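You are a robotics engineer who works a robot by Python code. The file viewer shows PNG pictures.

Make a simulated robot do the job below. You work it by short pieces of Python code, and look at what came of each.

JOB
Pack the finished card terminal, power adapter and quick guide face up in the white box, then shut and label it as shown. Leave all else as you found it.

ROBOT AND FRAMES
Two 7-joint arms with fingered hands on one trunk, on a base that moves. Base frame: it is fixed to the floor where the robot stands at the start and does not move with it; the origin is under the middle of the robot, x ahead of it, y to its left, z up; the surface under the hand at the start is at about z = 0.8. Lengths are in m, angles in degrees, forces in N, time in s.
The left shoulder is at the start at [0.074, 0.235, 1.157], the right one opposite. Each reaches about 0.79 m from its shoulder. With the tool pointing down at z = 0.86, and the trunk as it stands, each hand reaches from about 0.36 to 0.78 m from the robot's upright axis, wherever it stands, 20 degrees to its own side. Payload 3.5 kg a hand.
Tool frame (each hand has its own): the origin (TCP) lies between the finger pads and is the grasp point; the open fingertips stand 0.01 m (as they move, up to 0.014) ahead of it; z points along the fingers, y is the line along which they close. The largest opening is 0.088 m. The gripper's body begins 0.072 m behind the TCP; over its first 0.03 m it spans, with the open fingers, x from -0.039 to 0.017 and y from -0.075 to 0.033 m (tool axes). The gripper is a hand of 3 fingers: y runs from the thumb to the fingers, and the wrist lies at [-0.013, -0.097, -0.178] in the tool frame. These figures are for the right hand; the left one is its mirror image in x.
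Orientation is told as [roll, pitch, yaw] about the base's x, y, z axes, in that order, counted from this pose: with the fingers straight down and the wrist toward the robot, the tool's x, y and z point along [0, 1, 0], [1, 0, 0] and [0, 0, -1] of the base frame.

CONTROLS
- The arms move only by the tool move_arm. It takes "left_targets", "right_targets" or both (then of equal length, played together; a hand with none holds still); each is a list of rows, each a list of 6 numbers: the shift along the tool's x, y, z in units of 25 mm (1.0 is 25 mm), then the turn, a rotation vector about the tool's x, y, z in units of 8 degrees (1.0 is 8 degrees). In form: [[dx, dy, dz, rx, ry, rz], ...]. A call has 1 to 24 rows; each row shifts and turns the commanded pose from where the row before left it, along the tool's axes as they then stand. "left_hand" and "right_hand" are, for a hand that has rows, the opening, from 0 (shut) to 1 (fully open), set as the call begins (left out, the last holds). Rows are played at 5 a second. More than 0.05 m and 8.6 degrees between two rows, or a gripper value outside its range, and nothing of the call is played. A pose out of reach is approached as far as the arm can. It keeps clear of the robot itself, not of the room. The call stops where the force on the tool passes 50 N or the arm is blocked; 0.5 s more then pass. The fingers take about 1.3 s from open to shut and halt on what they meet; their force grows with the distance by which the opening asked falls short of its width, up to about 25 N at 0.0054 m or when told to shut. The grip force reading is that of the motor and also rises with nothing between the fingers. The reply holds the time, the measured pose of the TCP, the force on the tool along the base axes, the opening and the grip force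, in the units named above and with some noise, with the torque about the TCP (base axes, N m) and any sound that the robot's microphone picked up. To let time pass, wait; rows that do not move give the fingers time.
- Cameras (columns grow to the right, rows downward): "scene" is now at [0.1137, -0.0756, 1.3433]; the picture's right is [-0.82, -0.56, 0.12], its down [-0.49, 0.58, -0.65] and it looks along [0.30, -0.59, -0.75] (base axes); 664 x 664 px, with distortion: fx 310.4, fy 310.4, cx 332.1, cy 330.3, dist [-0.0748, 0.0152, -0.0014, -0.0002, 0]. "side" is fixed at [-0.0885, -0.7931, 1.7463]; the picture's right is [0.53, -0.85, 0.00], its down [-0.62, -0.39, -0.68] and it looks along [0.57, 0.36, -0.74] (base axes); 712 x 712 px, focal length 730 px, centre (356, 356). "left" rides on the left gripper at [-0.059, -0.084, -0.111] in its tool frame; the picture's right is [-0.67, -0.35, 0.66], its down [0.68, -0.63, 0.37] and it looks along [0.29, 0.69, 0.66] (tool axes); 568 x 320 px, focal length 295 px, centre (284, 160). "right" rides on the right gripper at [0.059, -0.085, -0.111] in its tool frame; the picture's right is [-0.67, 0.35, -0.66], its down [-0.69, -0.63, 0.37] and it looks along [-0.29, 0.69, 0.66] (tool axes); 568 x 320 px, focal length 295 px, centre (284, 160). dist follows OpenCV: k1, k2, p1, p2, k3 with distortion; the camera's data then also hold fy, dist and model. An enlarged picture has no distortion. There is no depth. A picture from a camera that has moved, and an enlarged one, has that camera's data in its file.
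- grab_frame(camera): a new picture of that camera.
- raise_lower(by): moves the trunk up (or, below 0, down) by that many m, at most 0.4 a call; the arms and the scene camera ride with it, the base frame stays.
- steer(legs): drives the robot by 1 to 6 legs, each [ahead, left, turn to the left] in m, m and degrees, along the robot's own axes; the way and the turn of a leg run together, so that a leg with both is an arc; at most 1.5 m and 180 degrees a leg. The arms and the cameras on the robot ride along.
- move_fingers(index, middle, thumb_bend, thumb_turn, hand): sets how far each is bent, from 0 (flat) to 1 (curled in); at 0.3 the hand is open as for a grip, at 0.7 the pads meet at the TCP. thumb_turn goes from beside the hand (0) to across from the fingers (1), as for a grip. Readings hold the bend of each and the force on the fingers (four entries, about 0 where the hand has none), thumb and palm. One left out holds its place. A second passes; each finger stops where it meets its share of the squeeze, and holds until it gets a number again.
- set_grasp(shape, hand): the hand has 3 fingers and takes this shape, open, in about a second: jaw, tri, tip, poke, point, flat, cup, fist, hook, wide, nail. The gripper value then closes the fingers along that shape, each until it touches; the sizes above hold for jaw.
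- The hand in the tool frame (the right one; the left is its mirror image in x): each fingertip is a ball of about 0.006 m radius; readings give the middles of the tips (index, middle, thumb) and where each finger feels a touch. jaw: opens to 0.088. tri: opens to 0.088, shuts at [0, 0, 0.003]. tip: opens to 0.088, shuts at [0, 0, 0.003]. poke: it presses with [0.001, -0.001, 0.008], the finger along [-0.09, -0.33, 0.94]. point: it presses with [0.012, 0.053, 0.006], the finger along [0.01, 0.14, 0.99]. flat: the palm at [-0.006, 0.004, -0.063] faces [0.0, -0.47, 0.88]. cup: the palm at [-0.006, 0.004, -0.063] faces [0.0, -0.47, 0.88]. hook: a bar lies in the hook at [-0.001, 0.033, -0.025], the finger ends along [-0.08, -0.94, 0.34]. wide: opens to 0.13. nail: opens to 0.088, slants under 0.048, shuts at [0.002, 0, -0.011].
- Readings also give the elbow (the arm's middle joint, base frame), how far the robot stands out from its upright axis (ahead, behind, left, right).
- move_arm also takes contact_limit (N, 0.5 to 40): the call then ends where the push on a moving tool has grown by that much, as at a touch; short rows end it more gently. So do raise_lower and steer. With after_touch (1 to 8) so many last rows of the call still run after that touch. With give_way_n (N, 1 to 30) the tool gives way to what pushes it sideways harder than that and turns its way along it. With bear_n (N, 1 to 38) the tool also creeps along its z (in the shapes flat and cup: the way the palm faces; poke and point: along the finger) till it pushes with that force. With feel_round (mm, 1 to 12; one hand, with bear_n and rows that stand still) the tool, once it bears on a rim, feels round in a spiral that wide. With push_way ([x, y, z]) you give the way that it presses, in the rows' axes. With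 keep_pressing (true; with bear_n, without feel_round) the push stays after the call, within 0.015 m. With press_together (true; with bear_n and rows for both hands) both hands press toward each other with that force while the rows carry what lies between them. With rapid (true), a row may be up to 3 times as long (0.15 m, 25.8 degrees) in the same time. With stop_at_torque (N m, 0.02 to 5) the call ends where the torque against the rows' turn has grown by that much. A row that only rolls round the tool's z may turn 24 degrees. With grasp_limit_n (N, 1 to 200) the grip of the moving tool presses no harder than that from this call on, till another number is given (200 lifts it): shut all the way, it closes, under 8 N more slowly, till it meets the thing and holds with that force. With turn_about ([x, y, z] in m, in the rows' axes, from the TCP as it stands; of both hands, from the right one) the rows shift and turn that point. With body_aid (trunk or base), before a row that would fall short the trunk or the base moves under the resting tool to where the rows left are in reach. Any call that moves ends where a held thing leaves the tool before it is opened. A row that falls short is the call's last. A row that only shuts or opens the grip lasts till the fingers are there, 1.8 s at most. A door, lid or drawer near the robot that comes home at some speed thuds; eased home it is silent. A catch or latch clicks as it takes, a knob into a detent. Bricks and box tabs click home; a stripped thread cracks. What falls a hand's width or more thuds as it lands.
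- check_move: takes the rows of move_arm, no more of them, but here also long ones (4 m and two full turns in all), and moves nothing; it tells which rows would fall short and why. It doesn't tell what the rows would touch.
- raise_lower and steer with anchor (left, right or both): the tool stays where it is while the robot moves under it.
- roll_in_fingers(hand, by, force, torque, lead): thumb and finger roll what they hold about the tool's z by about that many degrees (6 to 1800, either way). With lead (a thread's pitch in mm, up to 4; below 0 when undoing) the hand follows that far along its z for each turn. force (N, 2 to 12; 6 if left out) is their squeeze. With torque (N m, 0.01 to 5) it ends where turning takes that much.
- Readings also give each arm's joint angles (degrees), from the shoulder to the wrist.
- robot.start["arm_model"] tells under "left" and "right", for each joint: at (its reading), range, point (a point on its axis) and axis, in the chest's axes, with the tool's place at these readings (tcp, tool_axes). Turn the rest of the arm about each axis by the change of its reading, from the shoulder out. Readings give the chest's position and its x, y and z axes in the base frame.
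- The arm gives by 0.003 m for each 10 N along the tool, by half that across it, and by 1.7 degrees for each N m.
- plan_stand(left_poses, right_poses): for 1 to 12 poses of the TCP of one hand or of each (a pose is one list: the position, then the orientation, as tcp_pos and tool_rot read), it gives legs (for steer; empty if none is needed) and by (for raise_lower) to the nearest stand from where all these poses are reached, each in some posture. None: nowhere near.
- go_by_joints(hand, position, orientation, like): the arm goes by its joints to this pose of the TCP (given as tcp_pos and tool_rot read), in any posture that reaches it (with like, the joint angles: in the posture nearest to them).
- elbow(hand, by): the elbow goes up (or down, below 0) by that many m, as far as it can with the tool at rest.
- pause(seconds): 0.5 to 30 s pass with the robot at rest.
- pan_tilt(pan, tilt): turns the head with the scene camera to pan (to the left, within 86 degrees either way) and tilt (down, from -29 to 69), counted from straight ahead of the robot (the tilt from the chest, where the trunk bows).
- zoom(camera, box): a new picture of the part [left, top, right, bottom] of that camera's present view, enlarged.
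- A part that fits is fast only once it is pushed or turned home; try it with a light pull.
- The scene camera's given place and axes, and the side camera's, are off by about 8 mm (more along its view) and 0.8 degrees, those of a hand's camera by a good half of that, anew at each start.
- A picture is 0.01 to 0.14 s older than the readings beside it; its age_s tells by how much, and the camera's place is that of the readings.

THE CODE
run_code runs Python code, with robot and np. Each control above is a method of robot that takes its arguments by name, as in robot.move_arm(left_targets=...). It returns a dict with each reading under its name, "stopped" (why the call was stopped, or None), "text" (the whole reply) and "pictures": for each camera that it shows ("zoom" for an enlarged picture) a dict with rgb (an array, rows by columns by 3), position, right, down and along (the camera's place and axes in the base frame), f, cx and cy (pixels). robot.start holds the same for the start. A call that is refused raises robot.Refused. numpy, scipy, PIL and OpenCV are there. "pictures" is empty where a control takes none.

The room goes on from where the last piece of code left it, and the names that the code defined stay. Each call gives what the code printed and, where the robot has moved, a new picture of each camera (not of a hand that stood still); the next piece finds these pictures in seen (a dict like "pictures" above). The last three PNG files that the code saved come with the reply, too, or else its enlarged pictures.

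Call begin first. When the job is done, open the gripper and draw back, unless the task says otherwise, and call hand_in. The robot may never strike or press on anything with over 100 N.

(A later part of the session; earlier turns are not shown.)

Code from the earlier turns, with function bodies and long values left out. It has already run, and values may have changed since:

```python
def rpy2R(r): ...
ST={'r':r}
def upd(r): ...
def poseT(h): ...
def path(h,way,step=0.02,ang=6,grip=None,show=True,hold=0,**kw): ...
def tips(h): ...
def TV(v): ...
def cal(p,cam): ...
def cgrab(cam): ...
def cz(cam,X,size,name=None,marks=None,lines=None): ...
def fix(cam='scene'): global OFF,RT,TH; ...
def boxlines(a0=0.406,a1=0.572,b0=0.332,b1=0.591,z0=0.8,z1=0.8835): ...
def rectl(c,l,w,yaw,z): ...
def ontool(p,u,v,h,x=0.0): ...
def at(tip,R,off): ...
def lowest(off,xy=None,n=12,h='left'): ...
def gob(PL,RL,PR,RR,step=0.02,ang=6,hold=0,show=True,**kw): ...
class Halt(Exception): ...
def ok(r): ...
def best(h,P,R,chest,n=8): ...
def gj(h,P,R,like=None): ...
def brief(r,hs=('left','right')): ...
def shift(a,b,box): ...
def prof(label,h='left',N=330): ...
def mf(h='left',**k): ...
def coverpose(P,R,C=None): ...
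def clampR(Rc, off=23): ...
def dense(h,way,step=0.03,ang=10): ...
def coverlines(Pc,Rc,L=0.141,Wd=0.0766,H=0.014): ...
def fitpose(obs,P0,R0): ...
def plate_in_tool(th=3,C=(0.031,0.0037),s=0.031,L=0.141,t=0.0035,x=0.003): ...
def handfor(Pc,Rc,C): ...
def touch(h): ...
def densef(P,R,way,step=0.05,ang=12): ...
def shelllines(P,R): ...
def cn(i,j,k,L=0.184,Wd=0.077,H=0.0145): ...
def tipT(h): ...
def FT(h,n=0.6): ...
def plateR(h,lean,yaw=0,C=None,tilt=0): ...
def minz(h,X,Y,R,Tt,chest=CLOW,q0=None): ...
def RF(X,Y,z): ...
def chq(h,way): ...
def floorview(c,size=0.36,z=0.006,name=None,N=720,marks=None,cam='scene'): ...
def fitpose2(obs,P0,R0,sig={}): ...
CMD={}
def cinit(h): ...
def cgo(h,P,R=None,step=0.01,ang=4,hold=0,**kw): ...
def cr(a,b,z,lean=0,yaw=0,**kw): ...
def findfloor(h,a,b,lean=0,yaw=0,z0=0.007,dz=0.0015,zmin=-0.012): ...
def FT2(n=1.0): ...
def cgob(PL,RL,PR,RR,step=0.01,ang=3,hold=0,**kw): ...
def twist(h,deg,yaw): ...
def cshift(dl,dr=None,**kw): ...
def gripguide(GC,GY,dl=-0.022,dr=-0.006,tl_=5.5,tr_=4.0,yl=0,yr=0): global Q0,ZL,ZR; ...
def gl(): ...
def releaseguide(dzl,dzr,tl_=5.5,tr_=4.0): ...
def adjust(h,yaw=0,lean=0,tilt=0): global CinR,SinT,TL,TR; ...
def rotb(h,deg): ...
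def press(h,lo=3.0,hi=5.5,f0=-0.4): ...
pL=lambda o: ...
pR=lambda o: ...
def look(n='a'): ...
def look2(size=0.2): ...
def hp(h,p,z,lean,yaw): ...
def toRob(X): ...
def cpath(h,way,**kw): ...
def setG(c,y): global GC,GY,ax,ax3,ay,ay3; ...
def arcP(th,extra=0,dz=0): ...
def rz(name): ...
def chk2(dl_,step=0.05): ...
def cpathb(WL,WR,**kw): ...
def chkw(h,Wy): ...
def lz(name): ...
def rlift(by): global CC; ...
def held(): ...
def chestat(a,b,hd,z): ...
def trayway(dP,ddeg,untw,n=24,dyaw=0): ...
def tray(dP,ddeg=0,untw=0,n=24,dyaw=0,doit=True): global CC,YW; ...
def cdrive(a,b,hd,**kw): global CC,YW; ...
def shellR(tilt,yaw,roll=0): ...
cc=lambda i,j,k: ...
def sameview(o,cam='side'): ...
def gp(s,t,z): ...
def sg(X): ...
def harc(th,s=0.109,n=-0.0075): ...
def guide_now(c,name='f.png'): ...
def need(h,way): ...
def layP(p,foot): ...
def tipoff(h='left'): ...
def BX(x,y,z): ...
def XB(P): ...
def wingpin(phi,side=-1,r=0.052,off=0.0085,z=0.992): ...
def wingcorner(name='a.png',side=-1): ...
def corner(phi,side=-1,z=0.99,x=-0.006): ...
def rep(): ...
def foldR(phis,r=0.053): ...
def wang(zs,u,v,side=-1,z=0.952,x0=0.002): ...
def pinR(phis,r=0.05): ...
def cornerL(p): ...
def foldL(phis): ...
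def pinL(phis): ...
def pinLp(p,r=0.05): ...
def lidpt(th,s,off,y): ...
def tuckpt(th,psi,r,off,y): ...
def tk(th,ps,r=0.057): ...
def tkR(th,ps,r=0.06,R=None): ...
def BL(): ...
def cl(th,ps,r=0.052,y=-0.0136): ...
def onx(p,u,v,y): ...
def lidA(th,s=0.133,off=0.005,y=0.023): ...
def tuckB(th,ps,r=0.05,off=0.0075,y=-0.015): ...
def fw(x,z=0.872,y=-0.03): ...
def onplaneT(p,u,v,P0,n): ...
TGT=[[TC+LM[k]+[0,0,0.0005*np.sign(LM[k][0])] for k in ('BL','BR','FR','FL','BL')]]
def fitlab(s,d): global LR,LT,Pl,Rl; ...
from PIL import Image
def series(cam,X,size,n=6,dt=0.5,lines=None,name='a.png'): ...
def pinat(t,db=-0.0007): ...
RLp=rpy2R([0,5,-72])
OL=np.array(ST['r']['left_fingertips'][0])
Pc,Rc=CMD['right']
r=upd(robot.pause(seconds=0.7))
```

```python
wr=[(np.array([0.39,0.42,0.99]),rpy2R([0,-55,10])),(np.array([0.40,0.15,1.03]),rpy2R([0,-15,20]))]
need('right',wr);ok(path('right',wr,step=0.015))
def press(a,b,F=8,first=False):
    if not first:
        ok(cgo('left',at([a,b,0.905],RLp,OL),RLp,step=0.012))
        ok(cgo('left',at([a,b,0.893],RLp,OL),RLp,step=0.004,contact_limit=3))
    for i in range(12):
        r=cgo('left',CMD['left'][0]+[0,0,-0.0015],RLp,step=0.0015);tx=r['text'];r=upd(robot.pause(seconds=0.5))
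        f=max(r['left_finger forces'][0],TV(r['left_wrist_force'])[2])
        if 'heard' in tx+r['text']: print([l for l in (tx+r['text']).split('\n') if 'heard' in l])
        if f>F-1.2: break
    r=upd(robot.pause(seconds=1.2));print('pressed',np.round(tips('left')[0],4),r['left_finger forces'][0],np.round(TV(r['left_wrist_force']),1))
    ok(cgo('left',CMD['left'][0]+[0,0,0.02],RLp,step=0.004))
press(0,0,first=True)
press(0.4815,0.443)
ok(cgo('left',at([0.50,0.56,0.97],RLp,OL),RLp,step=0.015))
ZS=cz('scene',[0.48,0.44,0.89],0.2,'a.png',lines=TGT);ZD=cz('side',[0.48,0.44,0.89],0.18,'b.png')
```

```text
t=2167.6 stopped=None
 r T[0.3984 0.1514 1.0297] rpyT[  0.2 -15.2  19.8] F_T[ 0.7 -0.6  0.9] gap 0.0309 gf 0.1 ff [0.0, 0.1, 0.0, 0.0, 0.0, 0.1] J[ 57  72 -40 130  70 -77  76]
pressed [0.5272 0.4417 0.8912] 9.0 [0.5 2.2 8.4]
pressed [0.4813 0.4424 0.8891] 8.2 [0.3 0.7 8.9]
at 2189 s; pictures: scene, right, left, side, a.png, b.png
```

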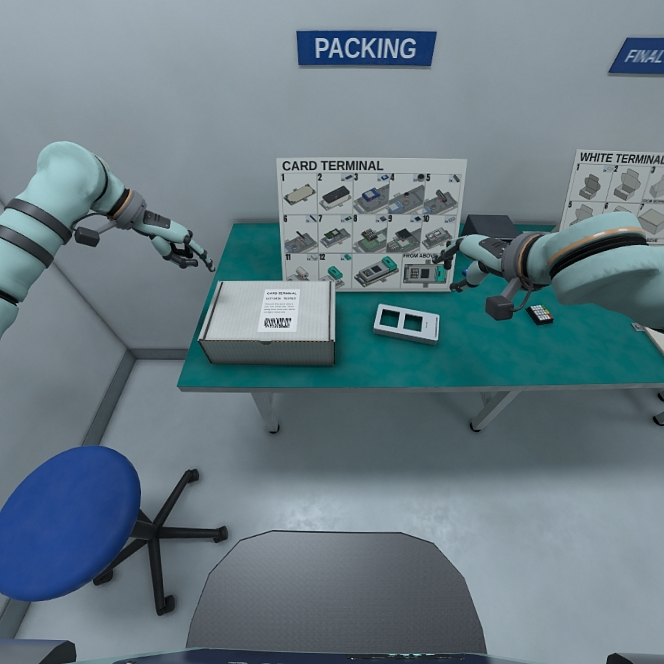

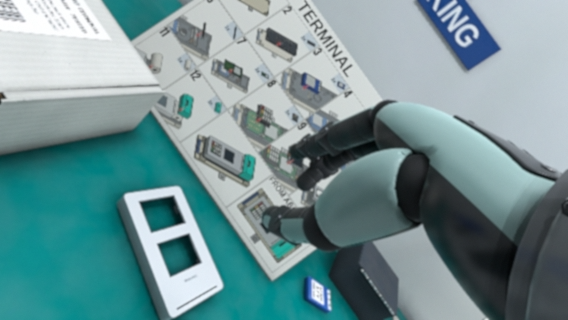

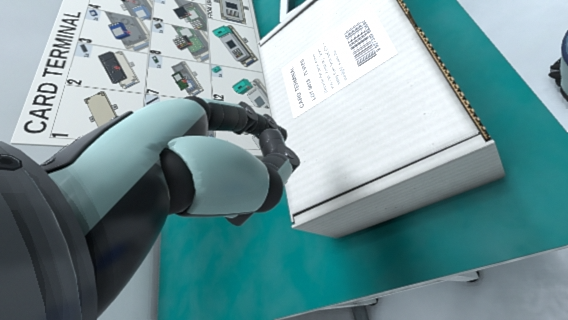

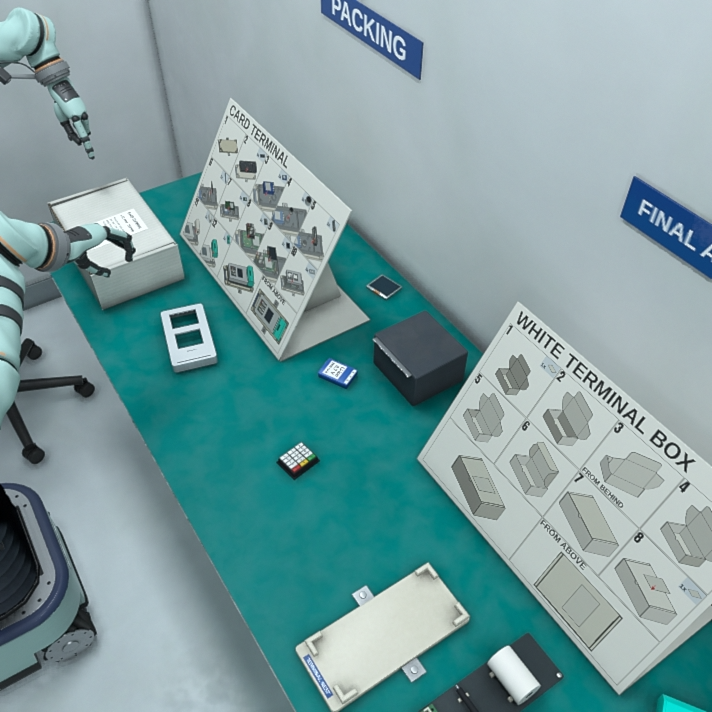

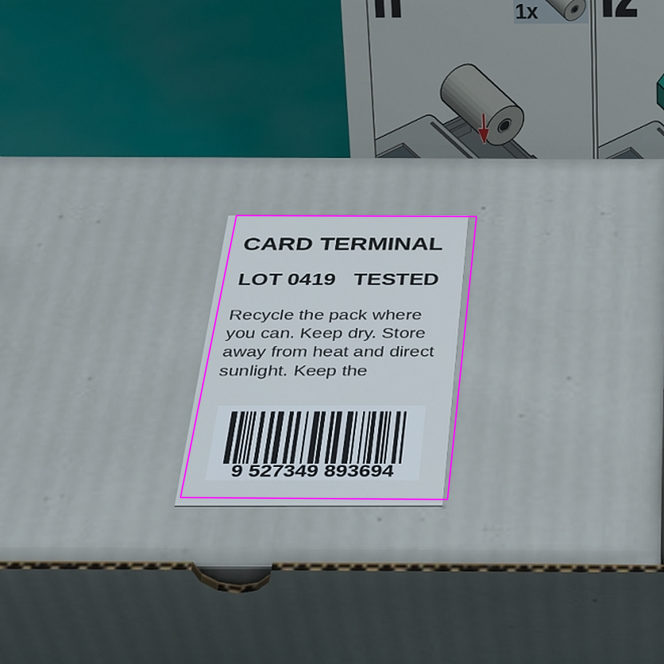

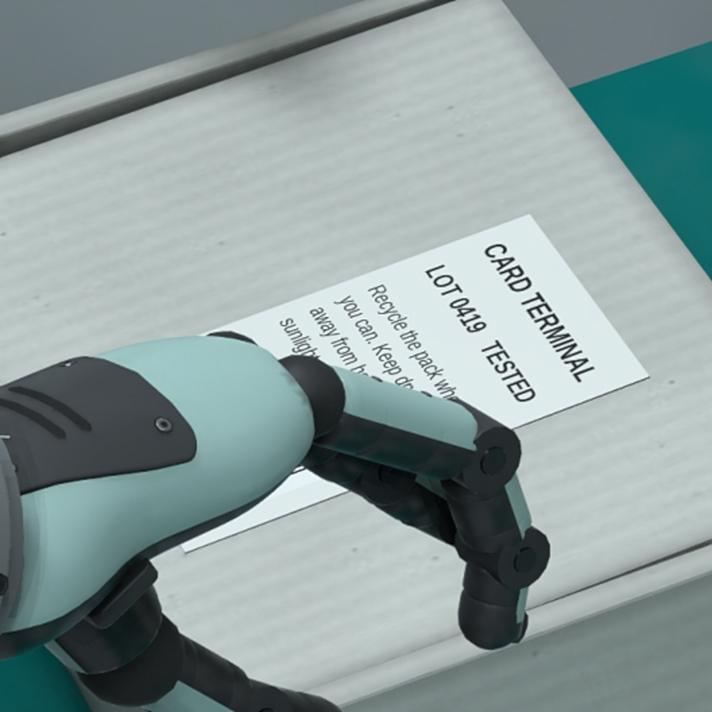

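```python
for a,b in ((0.523,0.470),(0.523,0.419),(0.437,0.419),(0.437,0.470),(0.445,0.444)):
    press(a,b,F=7)
# light rub to the right
ok(cgo('left',at([0.48,0.455,0.905],RLp,OL),RLp,step=0.012));ok(cgo('left',at([0.48,0.455,0.892],RLp,OL),RLp,step=0.004,contact_limit=3))
for i in range(8):
    cgo('left',CMD['left'][0]+[0,0,-0.001],RLp,step=0.001);r=upd(robot.pause(seconds=0.5))
    if r['left_finger forces'][0]>2: break
print(r['left_finger forces'],tips('left')[0])
r=cgo('left',CMD['left'][0]+[0,-0.005,0],RLp,step=0.001);print(FT('left'),tips('left')[0])
ok(cgo('left',CMD['left'][0]+[0,0,0.02],RLp,step=0.004))
ok(cgo('left',at([0.50,0.56,0.97],RLp,OL),RLp,step=0.015))
ZS=cz('scene',[0.48,0.44,0.89],0.2,'a.png',lines=TGT)
floorview([0.48,0.465],0.32,0.882,'b.png',800)
```

```text
pressed [0.5217 0.4691 0.8896] 6.9 [ 1.6 -0.4  6.6]
pressed [0.5204 0.4193 0.8893] 5.6 [-0.5  1.3  6.2]
pressed [0.4374 0.4161 0.8871] 4.1 [-1.3  0.3  4.1]
pressed [0.4354 0.4702 0.8872] 6.5 [0.1 1.7 6.9]
pressed [0.4438 0.4452 0.8873] 9.7 [-0.1  1.4 10.4]
[3.6, 0.0, 0.0, 0.0, 0.0, 0.1] [0.4805 0.4559 0.8884]
(array([ 0.3937, -0.3674,  2.3   ]), array([-0.1118,  0.0027,  0.01  ]), [2.4, 0.1, 0.1, 0.1, 0.0, 0.1]) [0.478  0.4494 0.8891]
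at 2260 s; pictures: scene, left, side, a.png, b.png
```

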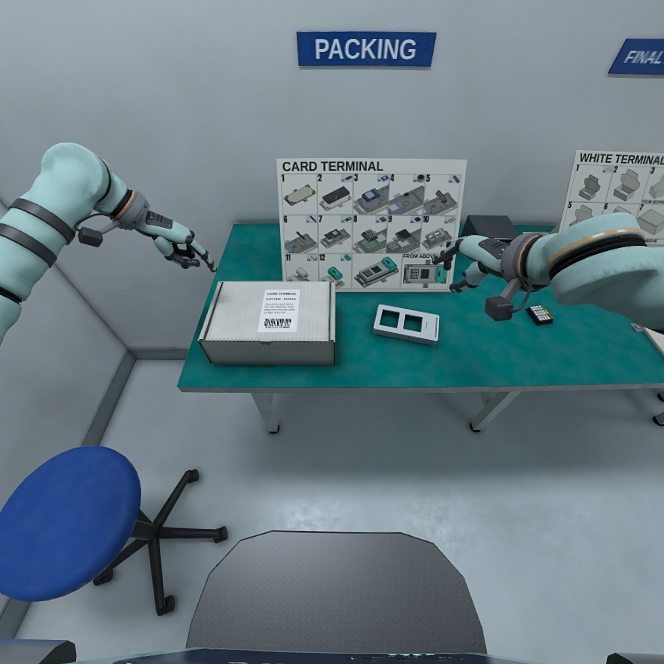

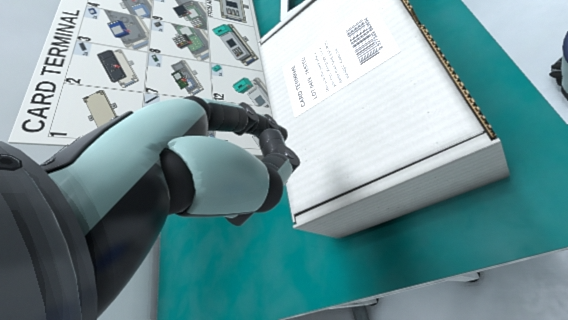

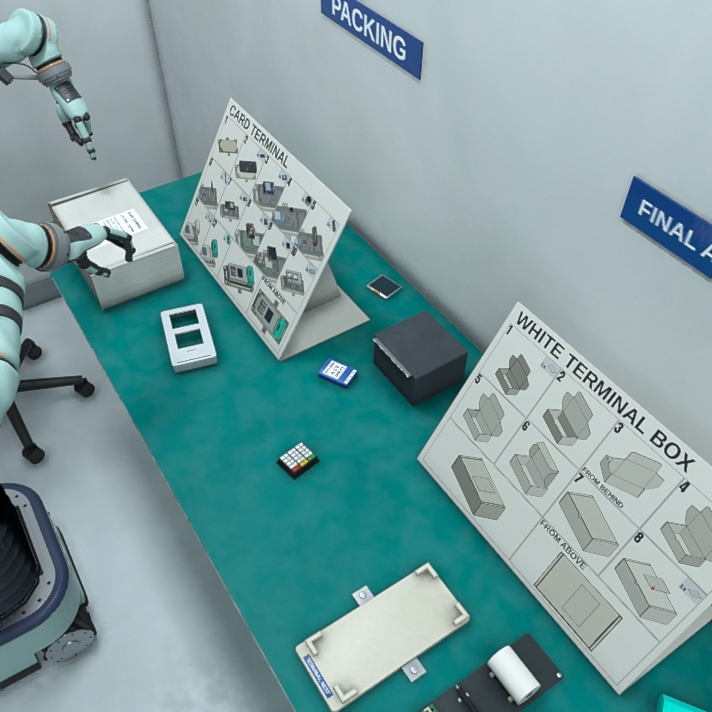

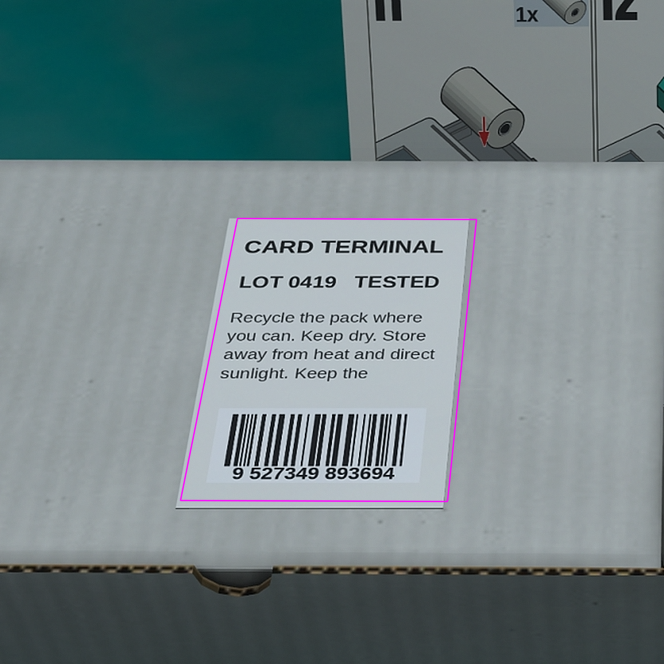

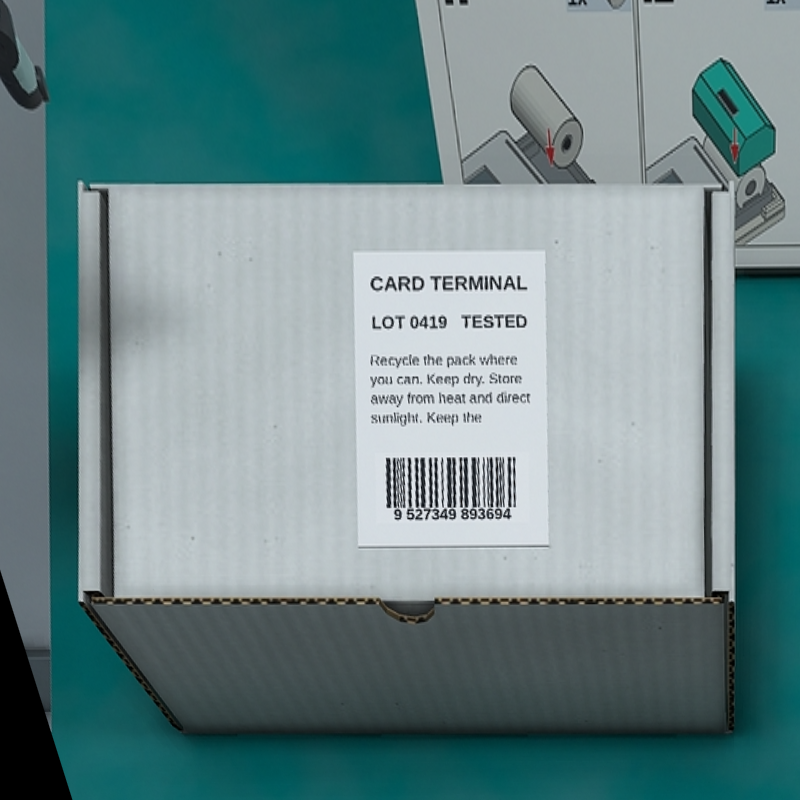

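```python
for b in (0.4445,0.469,0.420):
    cinit('left')
    ok(cgo('left',at([0.527,b,0.905],RLp,OL),RLp,step=0.012));ok(cgo('left',at([0.527,b,0.8905],RLp,OL),RLp,step=0.003,contact_limit=3))
    R=poseT('left')[1];dn=[float(x) for x in R.T@np.array([0,0,-1.0])]
    st=[float(x) for x in R.T@np.array([-0.0057,0,-0.00016])/0.025]
    r=upd(robot.move_arm(left_targets=[[0]*6]*4+[st+[0,0,0]]*16+[[0]*6]*2,bear_n=5,push_way=dn))
    print(b,r['stopped'],tips('left')[0],r['left_finger forces'][0],np.round(TV(r['left_wrist_force']),1),[l for l in r['text'].split('\n') if 'heard' in l])
    cinit('left');ok(cgo('left',CMD['left'][0]+[0,0,0.025],RLp,step=0.005))
    ok(r)
ok(cgo('left',at([0.48,0.58,1.0],RLp,OL),RLp,step=0.015))
ZS=cz('scene',[0.48,0.44,0.89],0.2,'a.png',lines=TGT)
floorview([0.48,0.465],0.32,0.882,'b.png',800)
```

```text
0.4445 None [0.4356 0.4452 0.8877] 5.0 [1.6 1.  5.6] []
0.469 None [0.4349 0.4702 0.8872] 5.3 [0.8 0.8 4.8] []
t=2283.8 stopped=stopped in row 5 (left hand): the force on the tool changed by as much as was asked; the commanded pose now lies on the row's line, as far along as the tool got
 l T[0.522  0.4714 0.896 ] rpyT[  0.2   5.2 -72.1] F_T[0.6 0.7 1.3] gap 0.0805 gf 0.1 ff [0.5, 0.1, 0.0, 0.1, 0.0, 0.1] J[ 67  35 -39  59 108 -88 -21]
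 r T[0.3994 0.1505 1.0296] rpyT[  0.3 -15.2  19.7] F_T[0.1 1.3 0.2] gap 0.0378 gf 0.1 ff [0.0, 0.0, 0.1, 0.0, 0.0, 0.0] J[ 57  72 -40 130  70 -77  76]
Traceback (most recent call last):
  File "code324", line 3, in <module>
    ok(cgo('left',at([0.527,b,0.905],RLp,OL),RLp,step=0.012));ok(cgo('left',at([0.527,b,0.8905],RLp,OL),RLp,step=0.003,contact_limit=3))
                                                              ~~^^^^^^^^^^^^^^^^^^^^^^^^^^^^^^^^^^^^^^^^^^^^^^^^^^^^^^^^^^^^^^^^^^^^^^^^
  File "code59", line 15, in ok
    brief(r); raise Halt(str(r['stopped']))
              ^^^^^^^^^^^^^^^^^^^^^^^^^^^^^
Halt: stopped in row 5 (left hand): the force on the tool changed by as much as was asked; the commanded pose now lies on the row's line, as far along as the tool got
at 2284 s; pictures: scene, left, side
```

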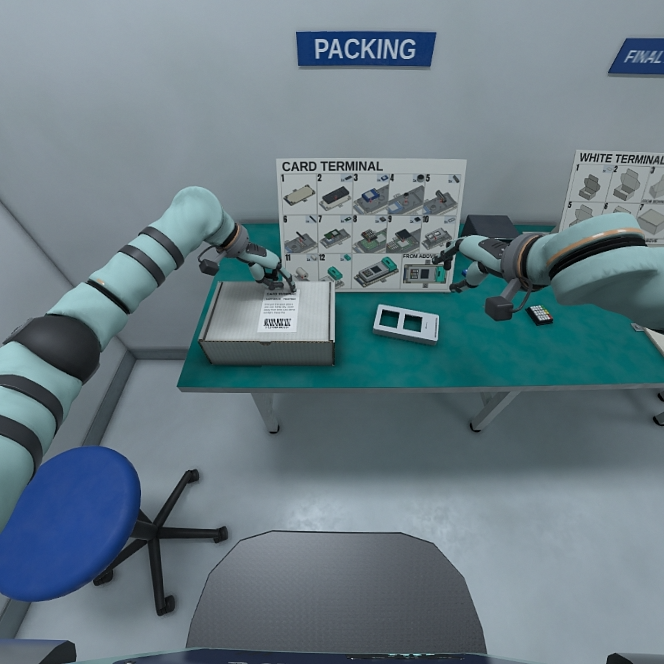

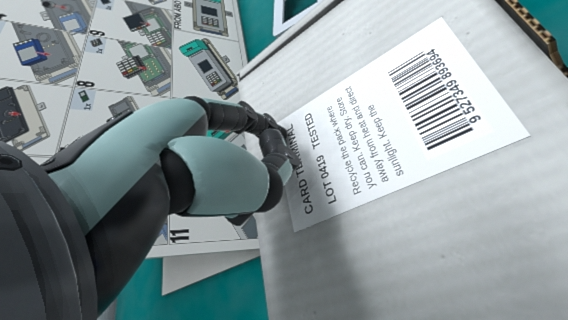

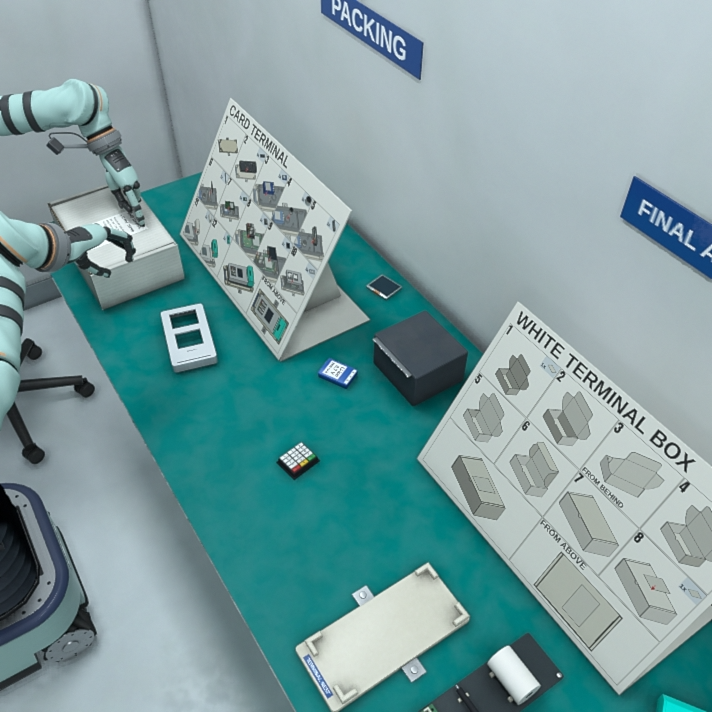

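```python
r=upd(robot.move_arm(left_targets=[[0]*6]*4+[st+[0,0,0]]*16+[[0]*6]*2,bear_n=5,push_way=dn))
print(r['stopped'],tips('left')[0],r['left_finger forces'][0])
cinit('left');ok(cgo('left',CMD['left'][0]+[0,0,0.03],RLp,step=0.005))
wl=[(np.array([0.42,0.56,1.0]),RLp),(np.array([0.30,0.68,1.05]),rpy2R([0,0,-25]))]
need('left',wl);ok(path('left',wl,step=0.02))
wr=[(np.array([0.33,0.0,1.05]),rpy2R([0,0,15]))]
print(chq('right',wr))
need('right',wr);ok(path('right',wr,step=0.02))
upd(robot.set_grasp(shape='jaw',hand='left'));upd(robot.set_grasp(shape='jaw',hand='right'))
upd(robot.move_arm(left_targets=[[0]*6],right_targets=[[0]*6],left_hand=1,right_hand=1))
upd(robot.pause(seconds=10))
ZS=cz('scene',[0.48,0.46,0.86],0.34,'a.png',lines=TGT);ZD=cz('side',[0.48,0.45,0.86],0.32,'c.png')
floorview([0.48,0.465],0.32,0.882,'b.png',800)
```

```text
None [0.4374 0.4177 0.8889] 4.4
t=2293.6 stopped=None
 l T[0.3021 0.6799 1.0517] rpyT[ -0.1   0.1 -25.1] F_T[-0.  -0.1  0.4] gap 0.0001 gf 0.1 ff [0.0, 0.0, 0.0, 0.0, 0.0, 0.0] J[ 27 130 -29 127 132 -32   2]
every row is in reach
t=2296.4 stopped=None
 r T[ 0.329  -0.0032  1.0512] rpyT[-0.1 -0.3 15.2] F_T[-0.3 -0.6  0.5] gap 0.0378 gf 0.0 ff [0.0, 0.0, 0.0, 0.0, 0.0, 0.0] J[ 45 109 -33 128 104 -57  47]
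at 2309 s; pictures: scene, right, left, side, a.png, c.png, b.png
```

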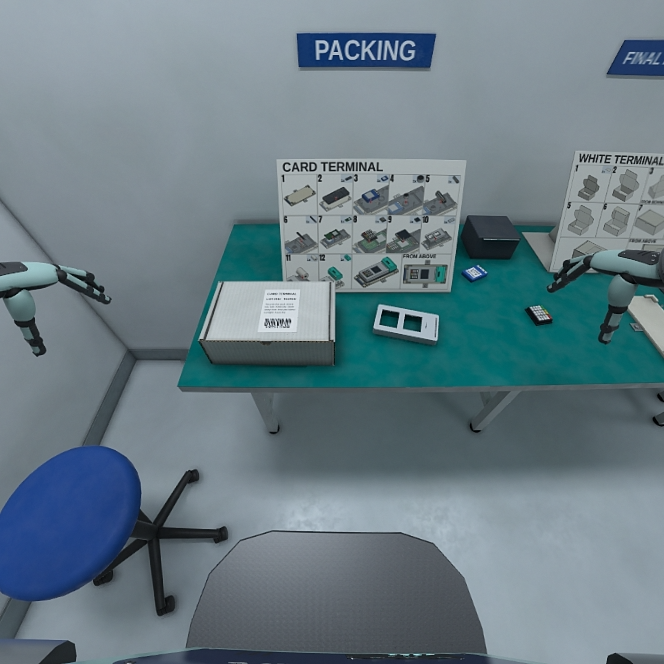

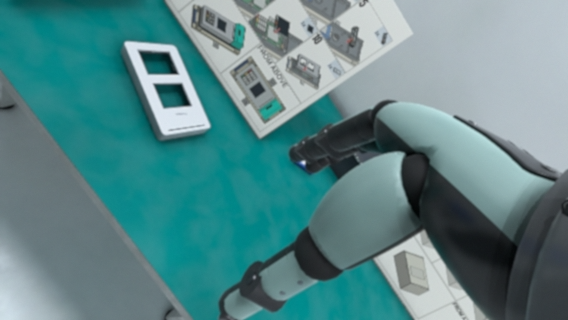

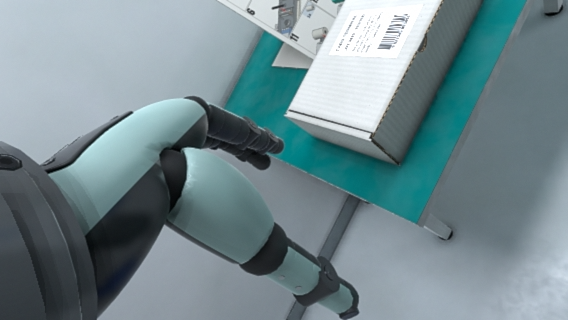

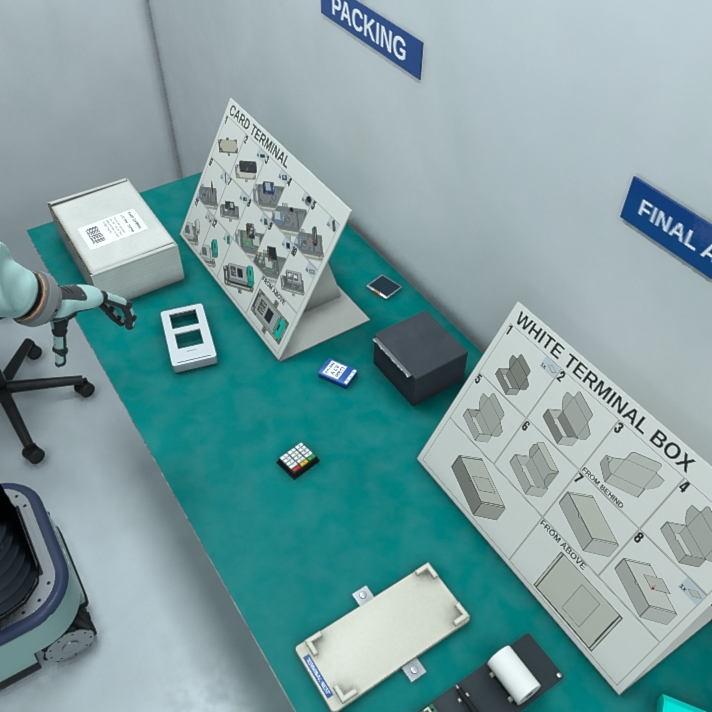

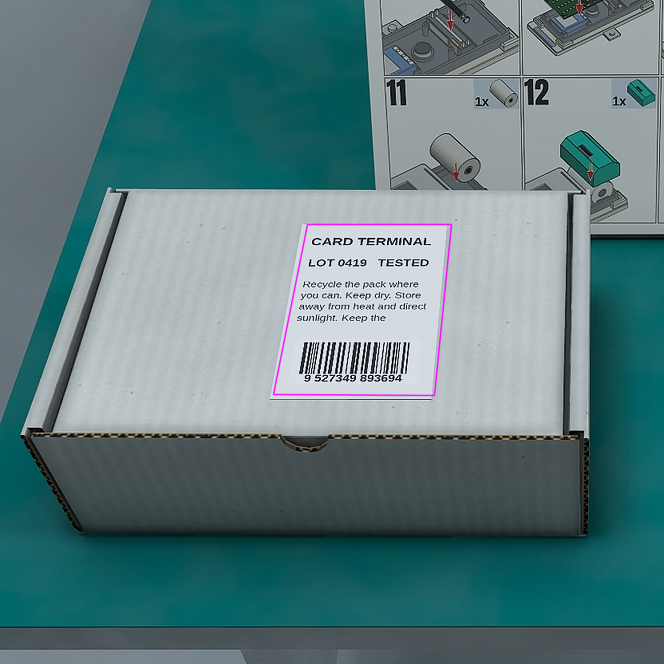

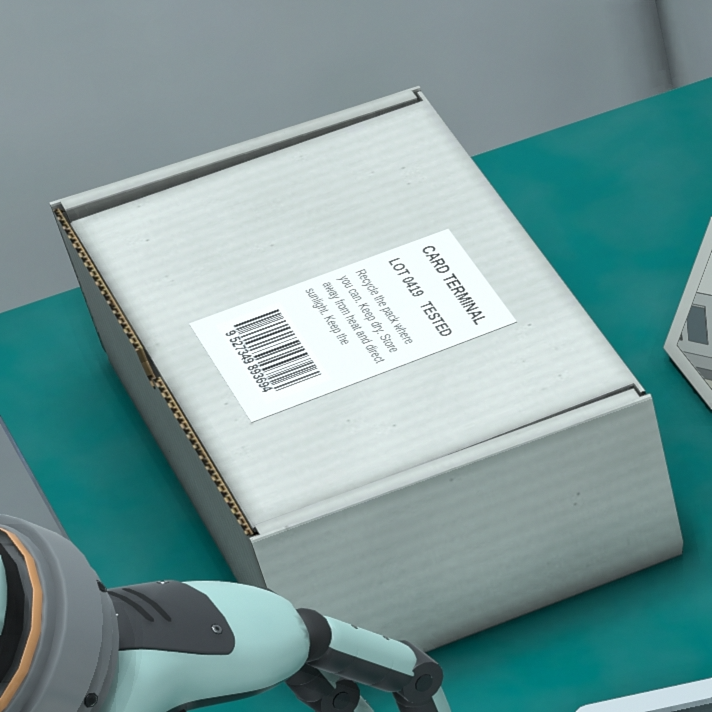

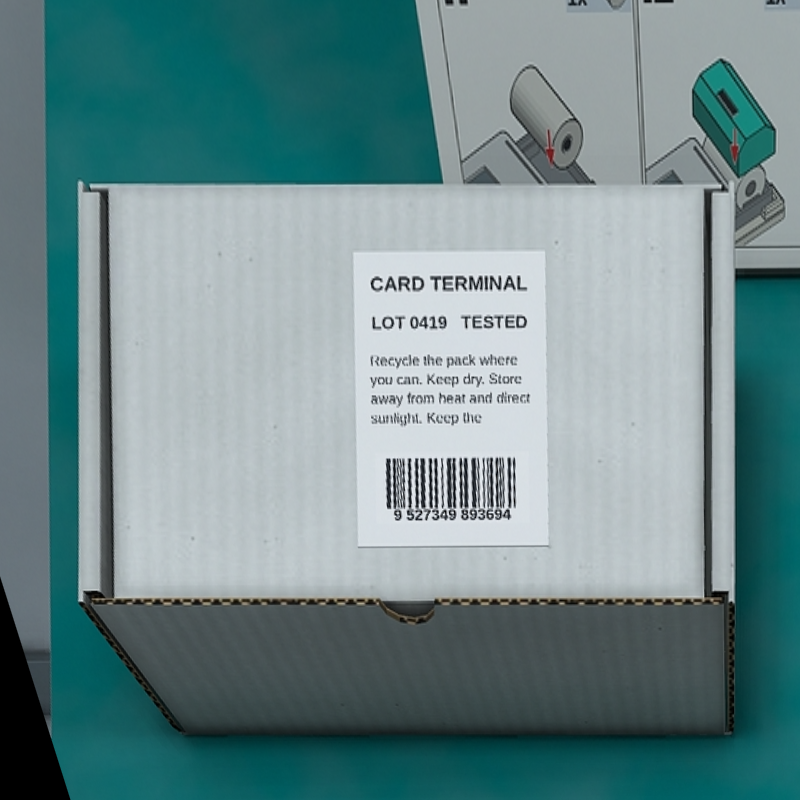

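```python
a=robot.start['pictures']['side']['rgb'];b=cgrab('side')['rgb']
Image.fromarray(np.hstack([a,b]).astype(np.uint8)).save('a.png')
print(ST['r']['stops so far'] if 'stops so far' in ST['r'] else None)
print(ST['r']['left_finger_gap'],ST['r']['right_finger_gap'],poseT('left')[0],poseT('right')[0])
```

```text
1, the hardest at 51 N
0.0833 0.0869 [0.3019 0.6795 1.0514] [ 0.328  -0.0025  1.0507]
at 2309 s; pictures: a.png
```

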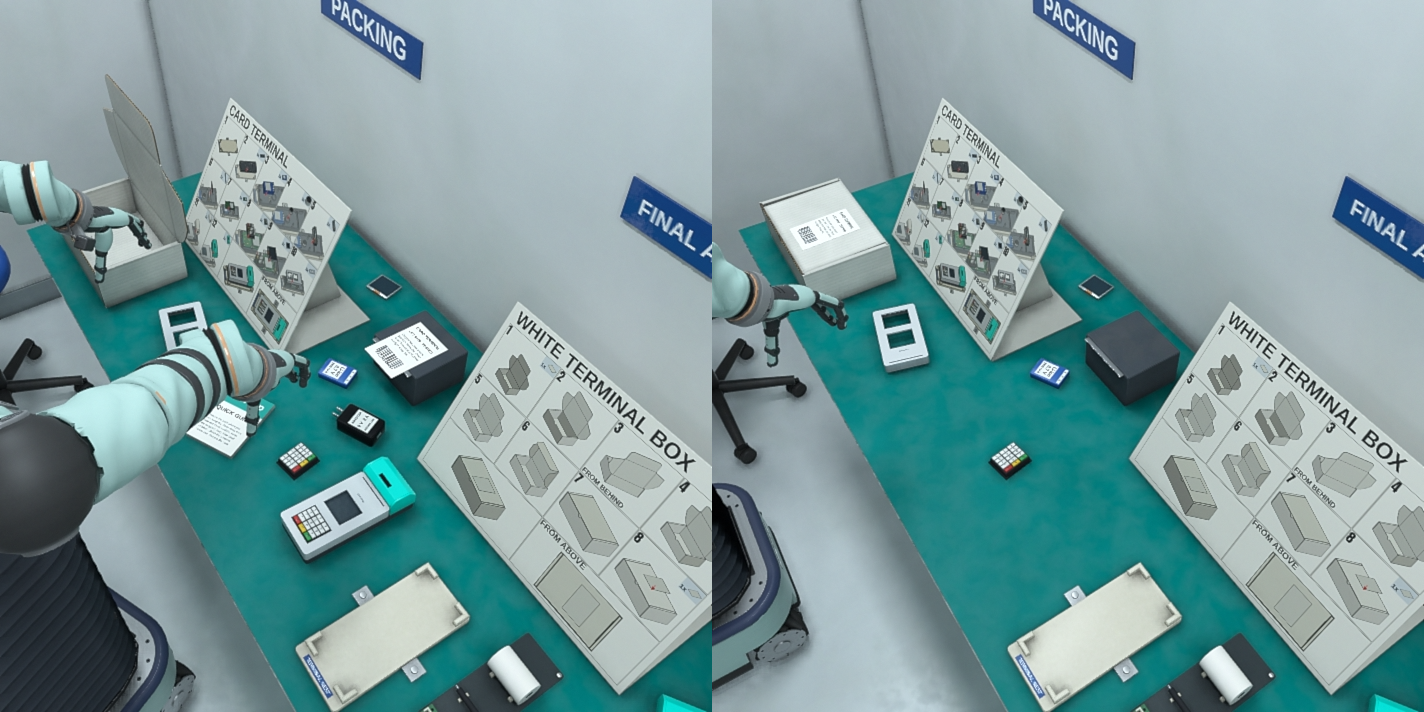

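Request:
hand_in()

```text
Handed in.
```

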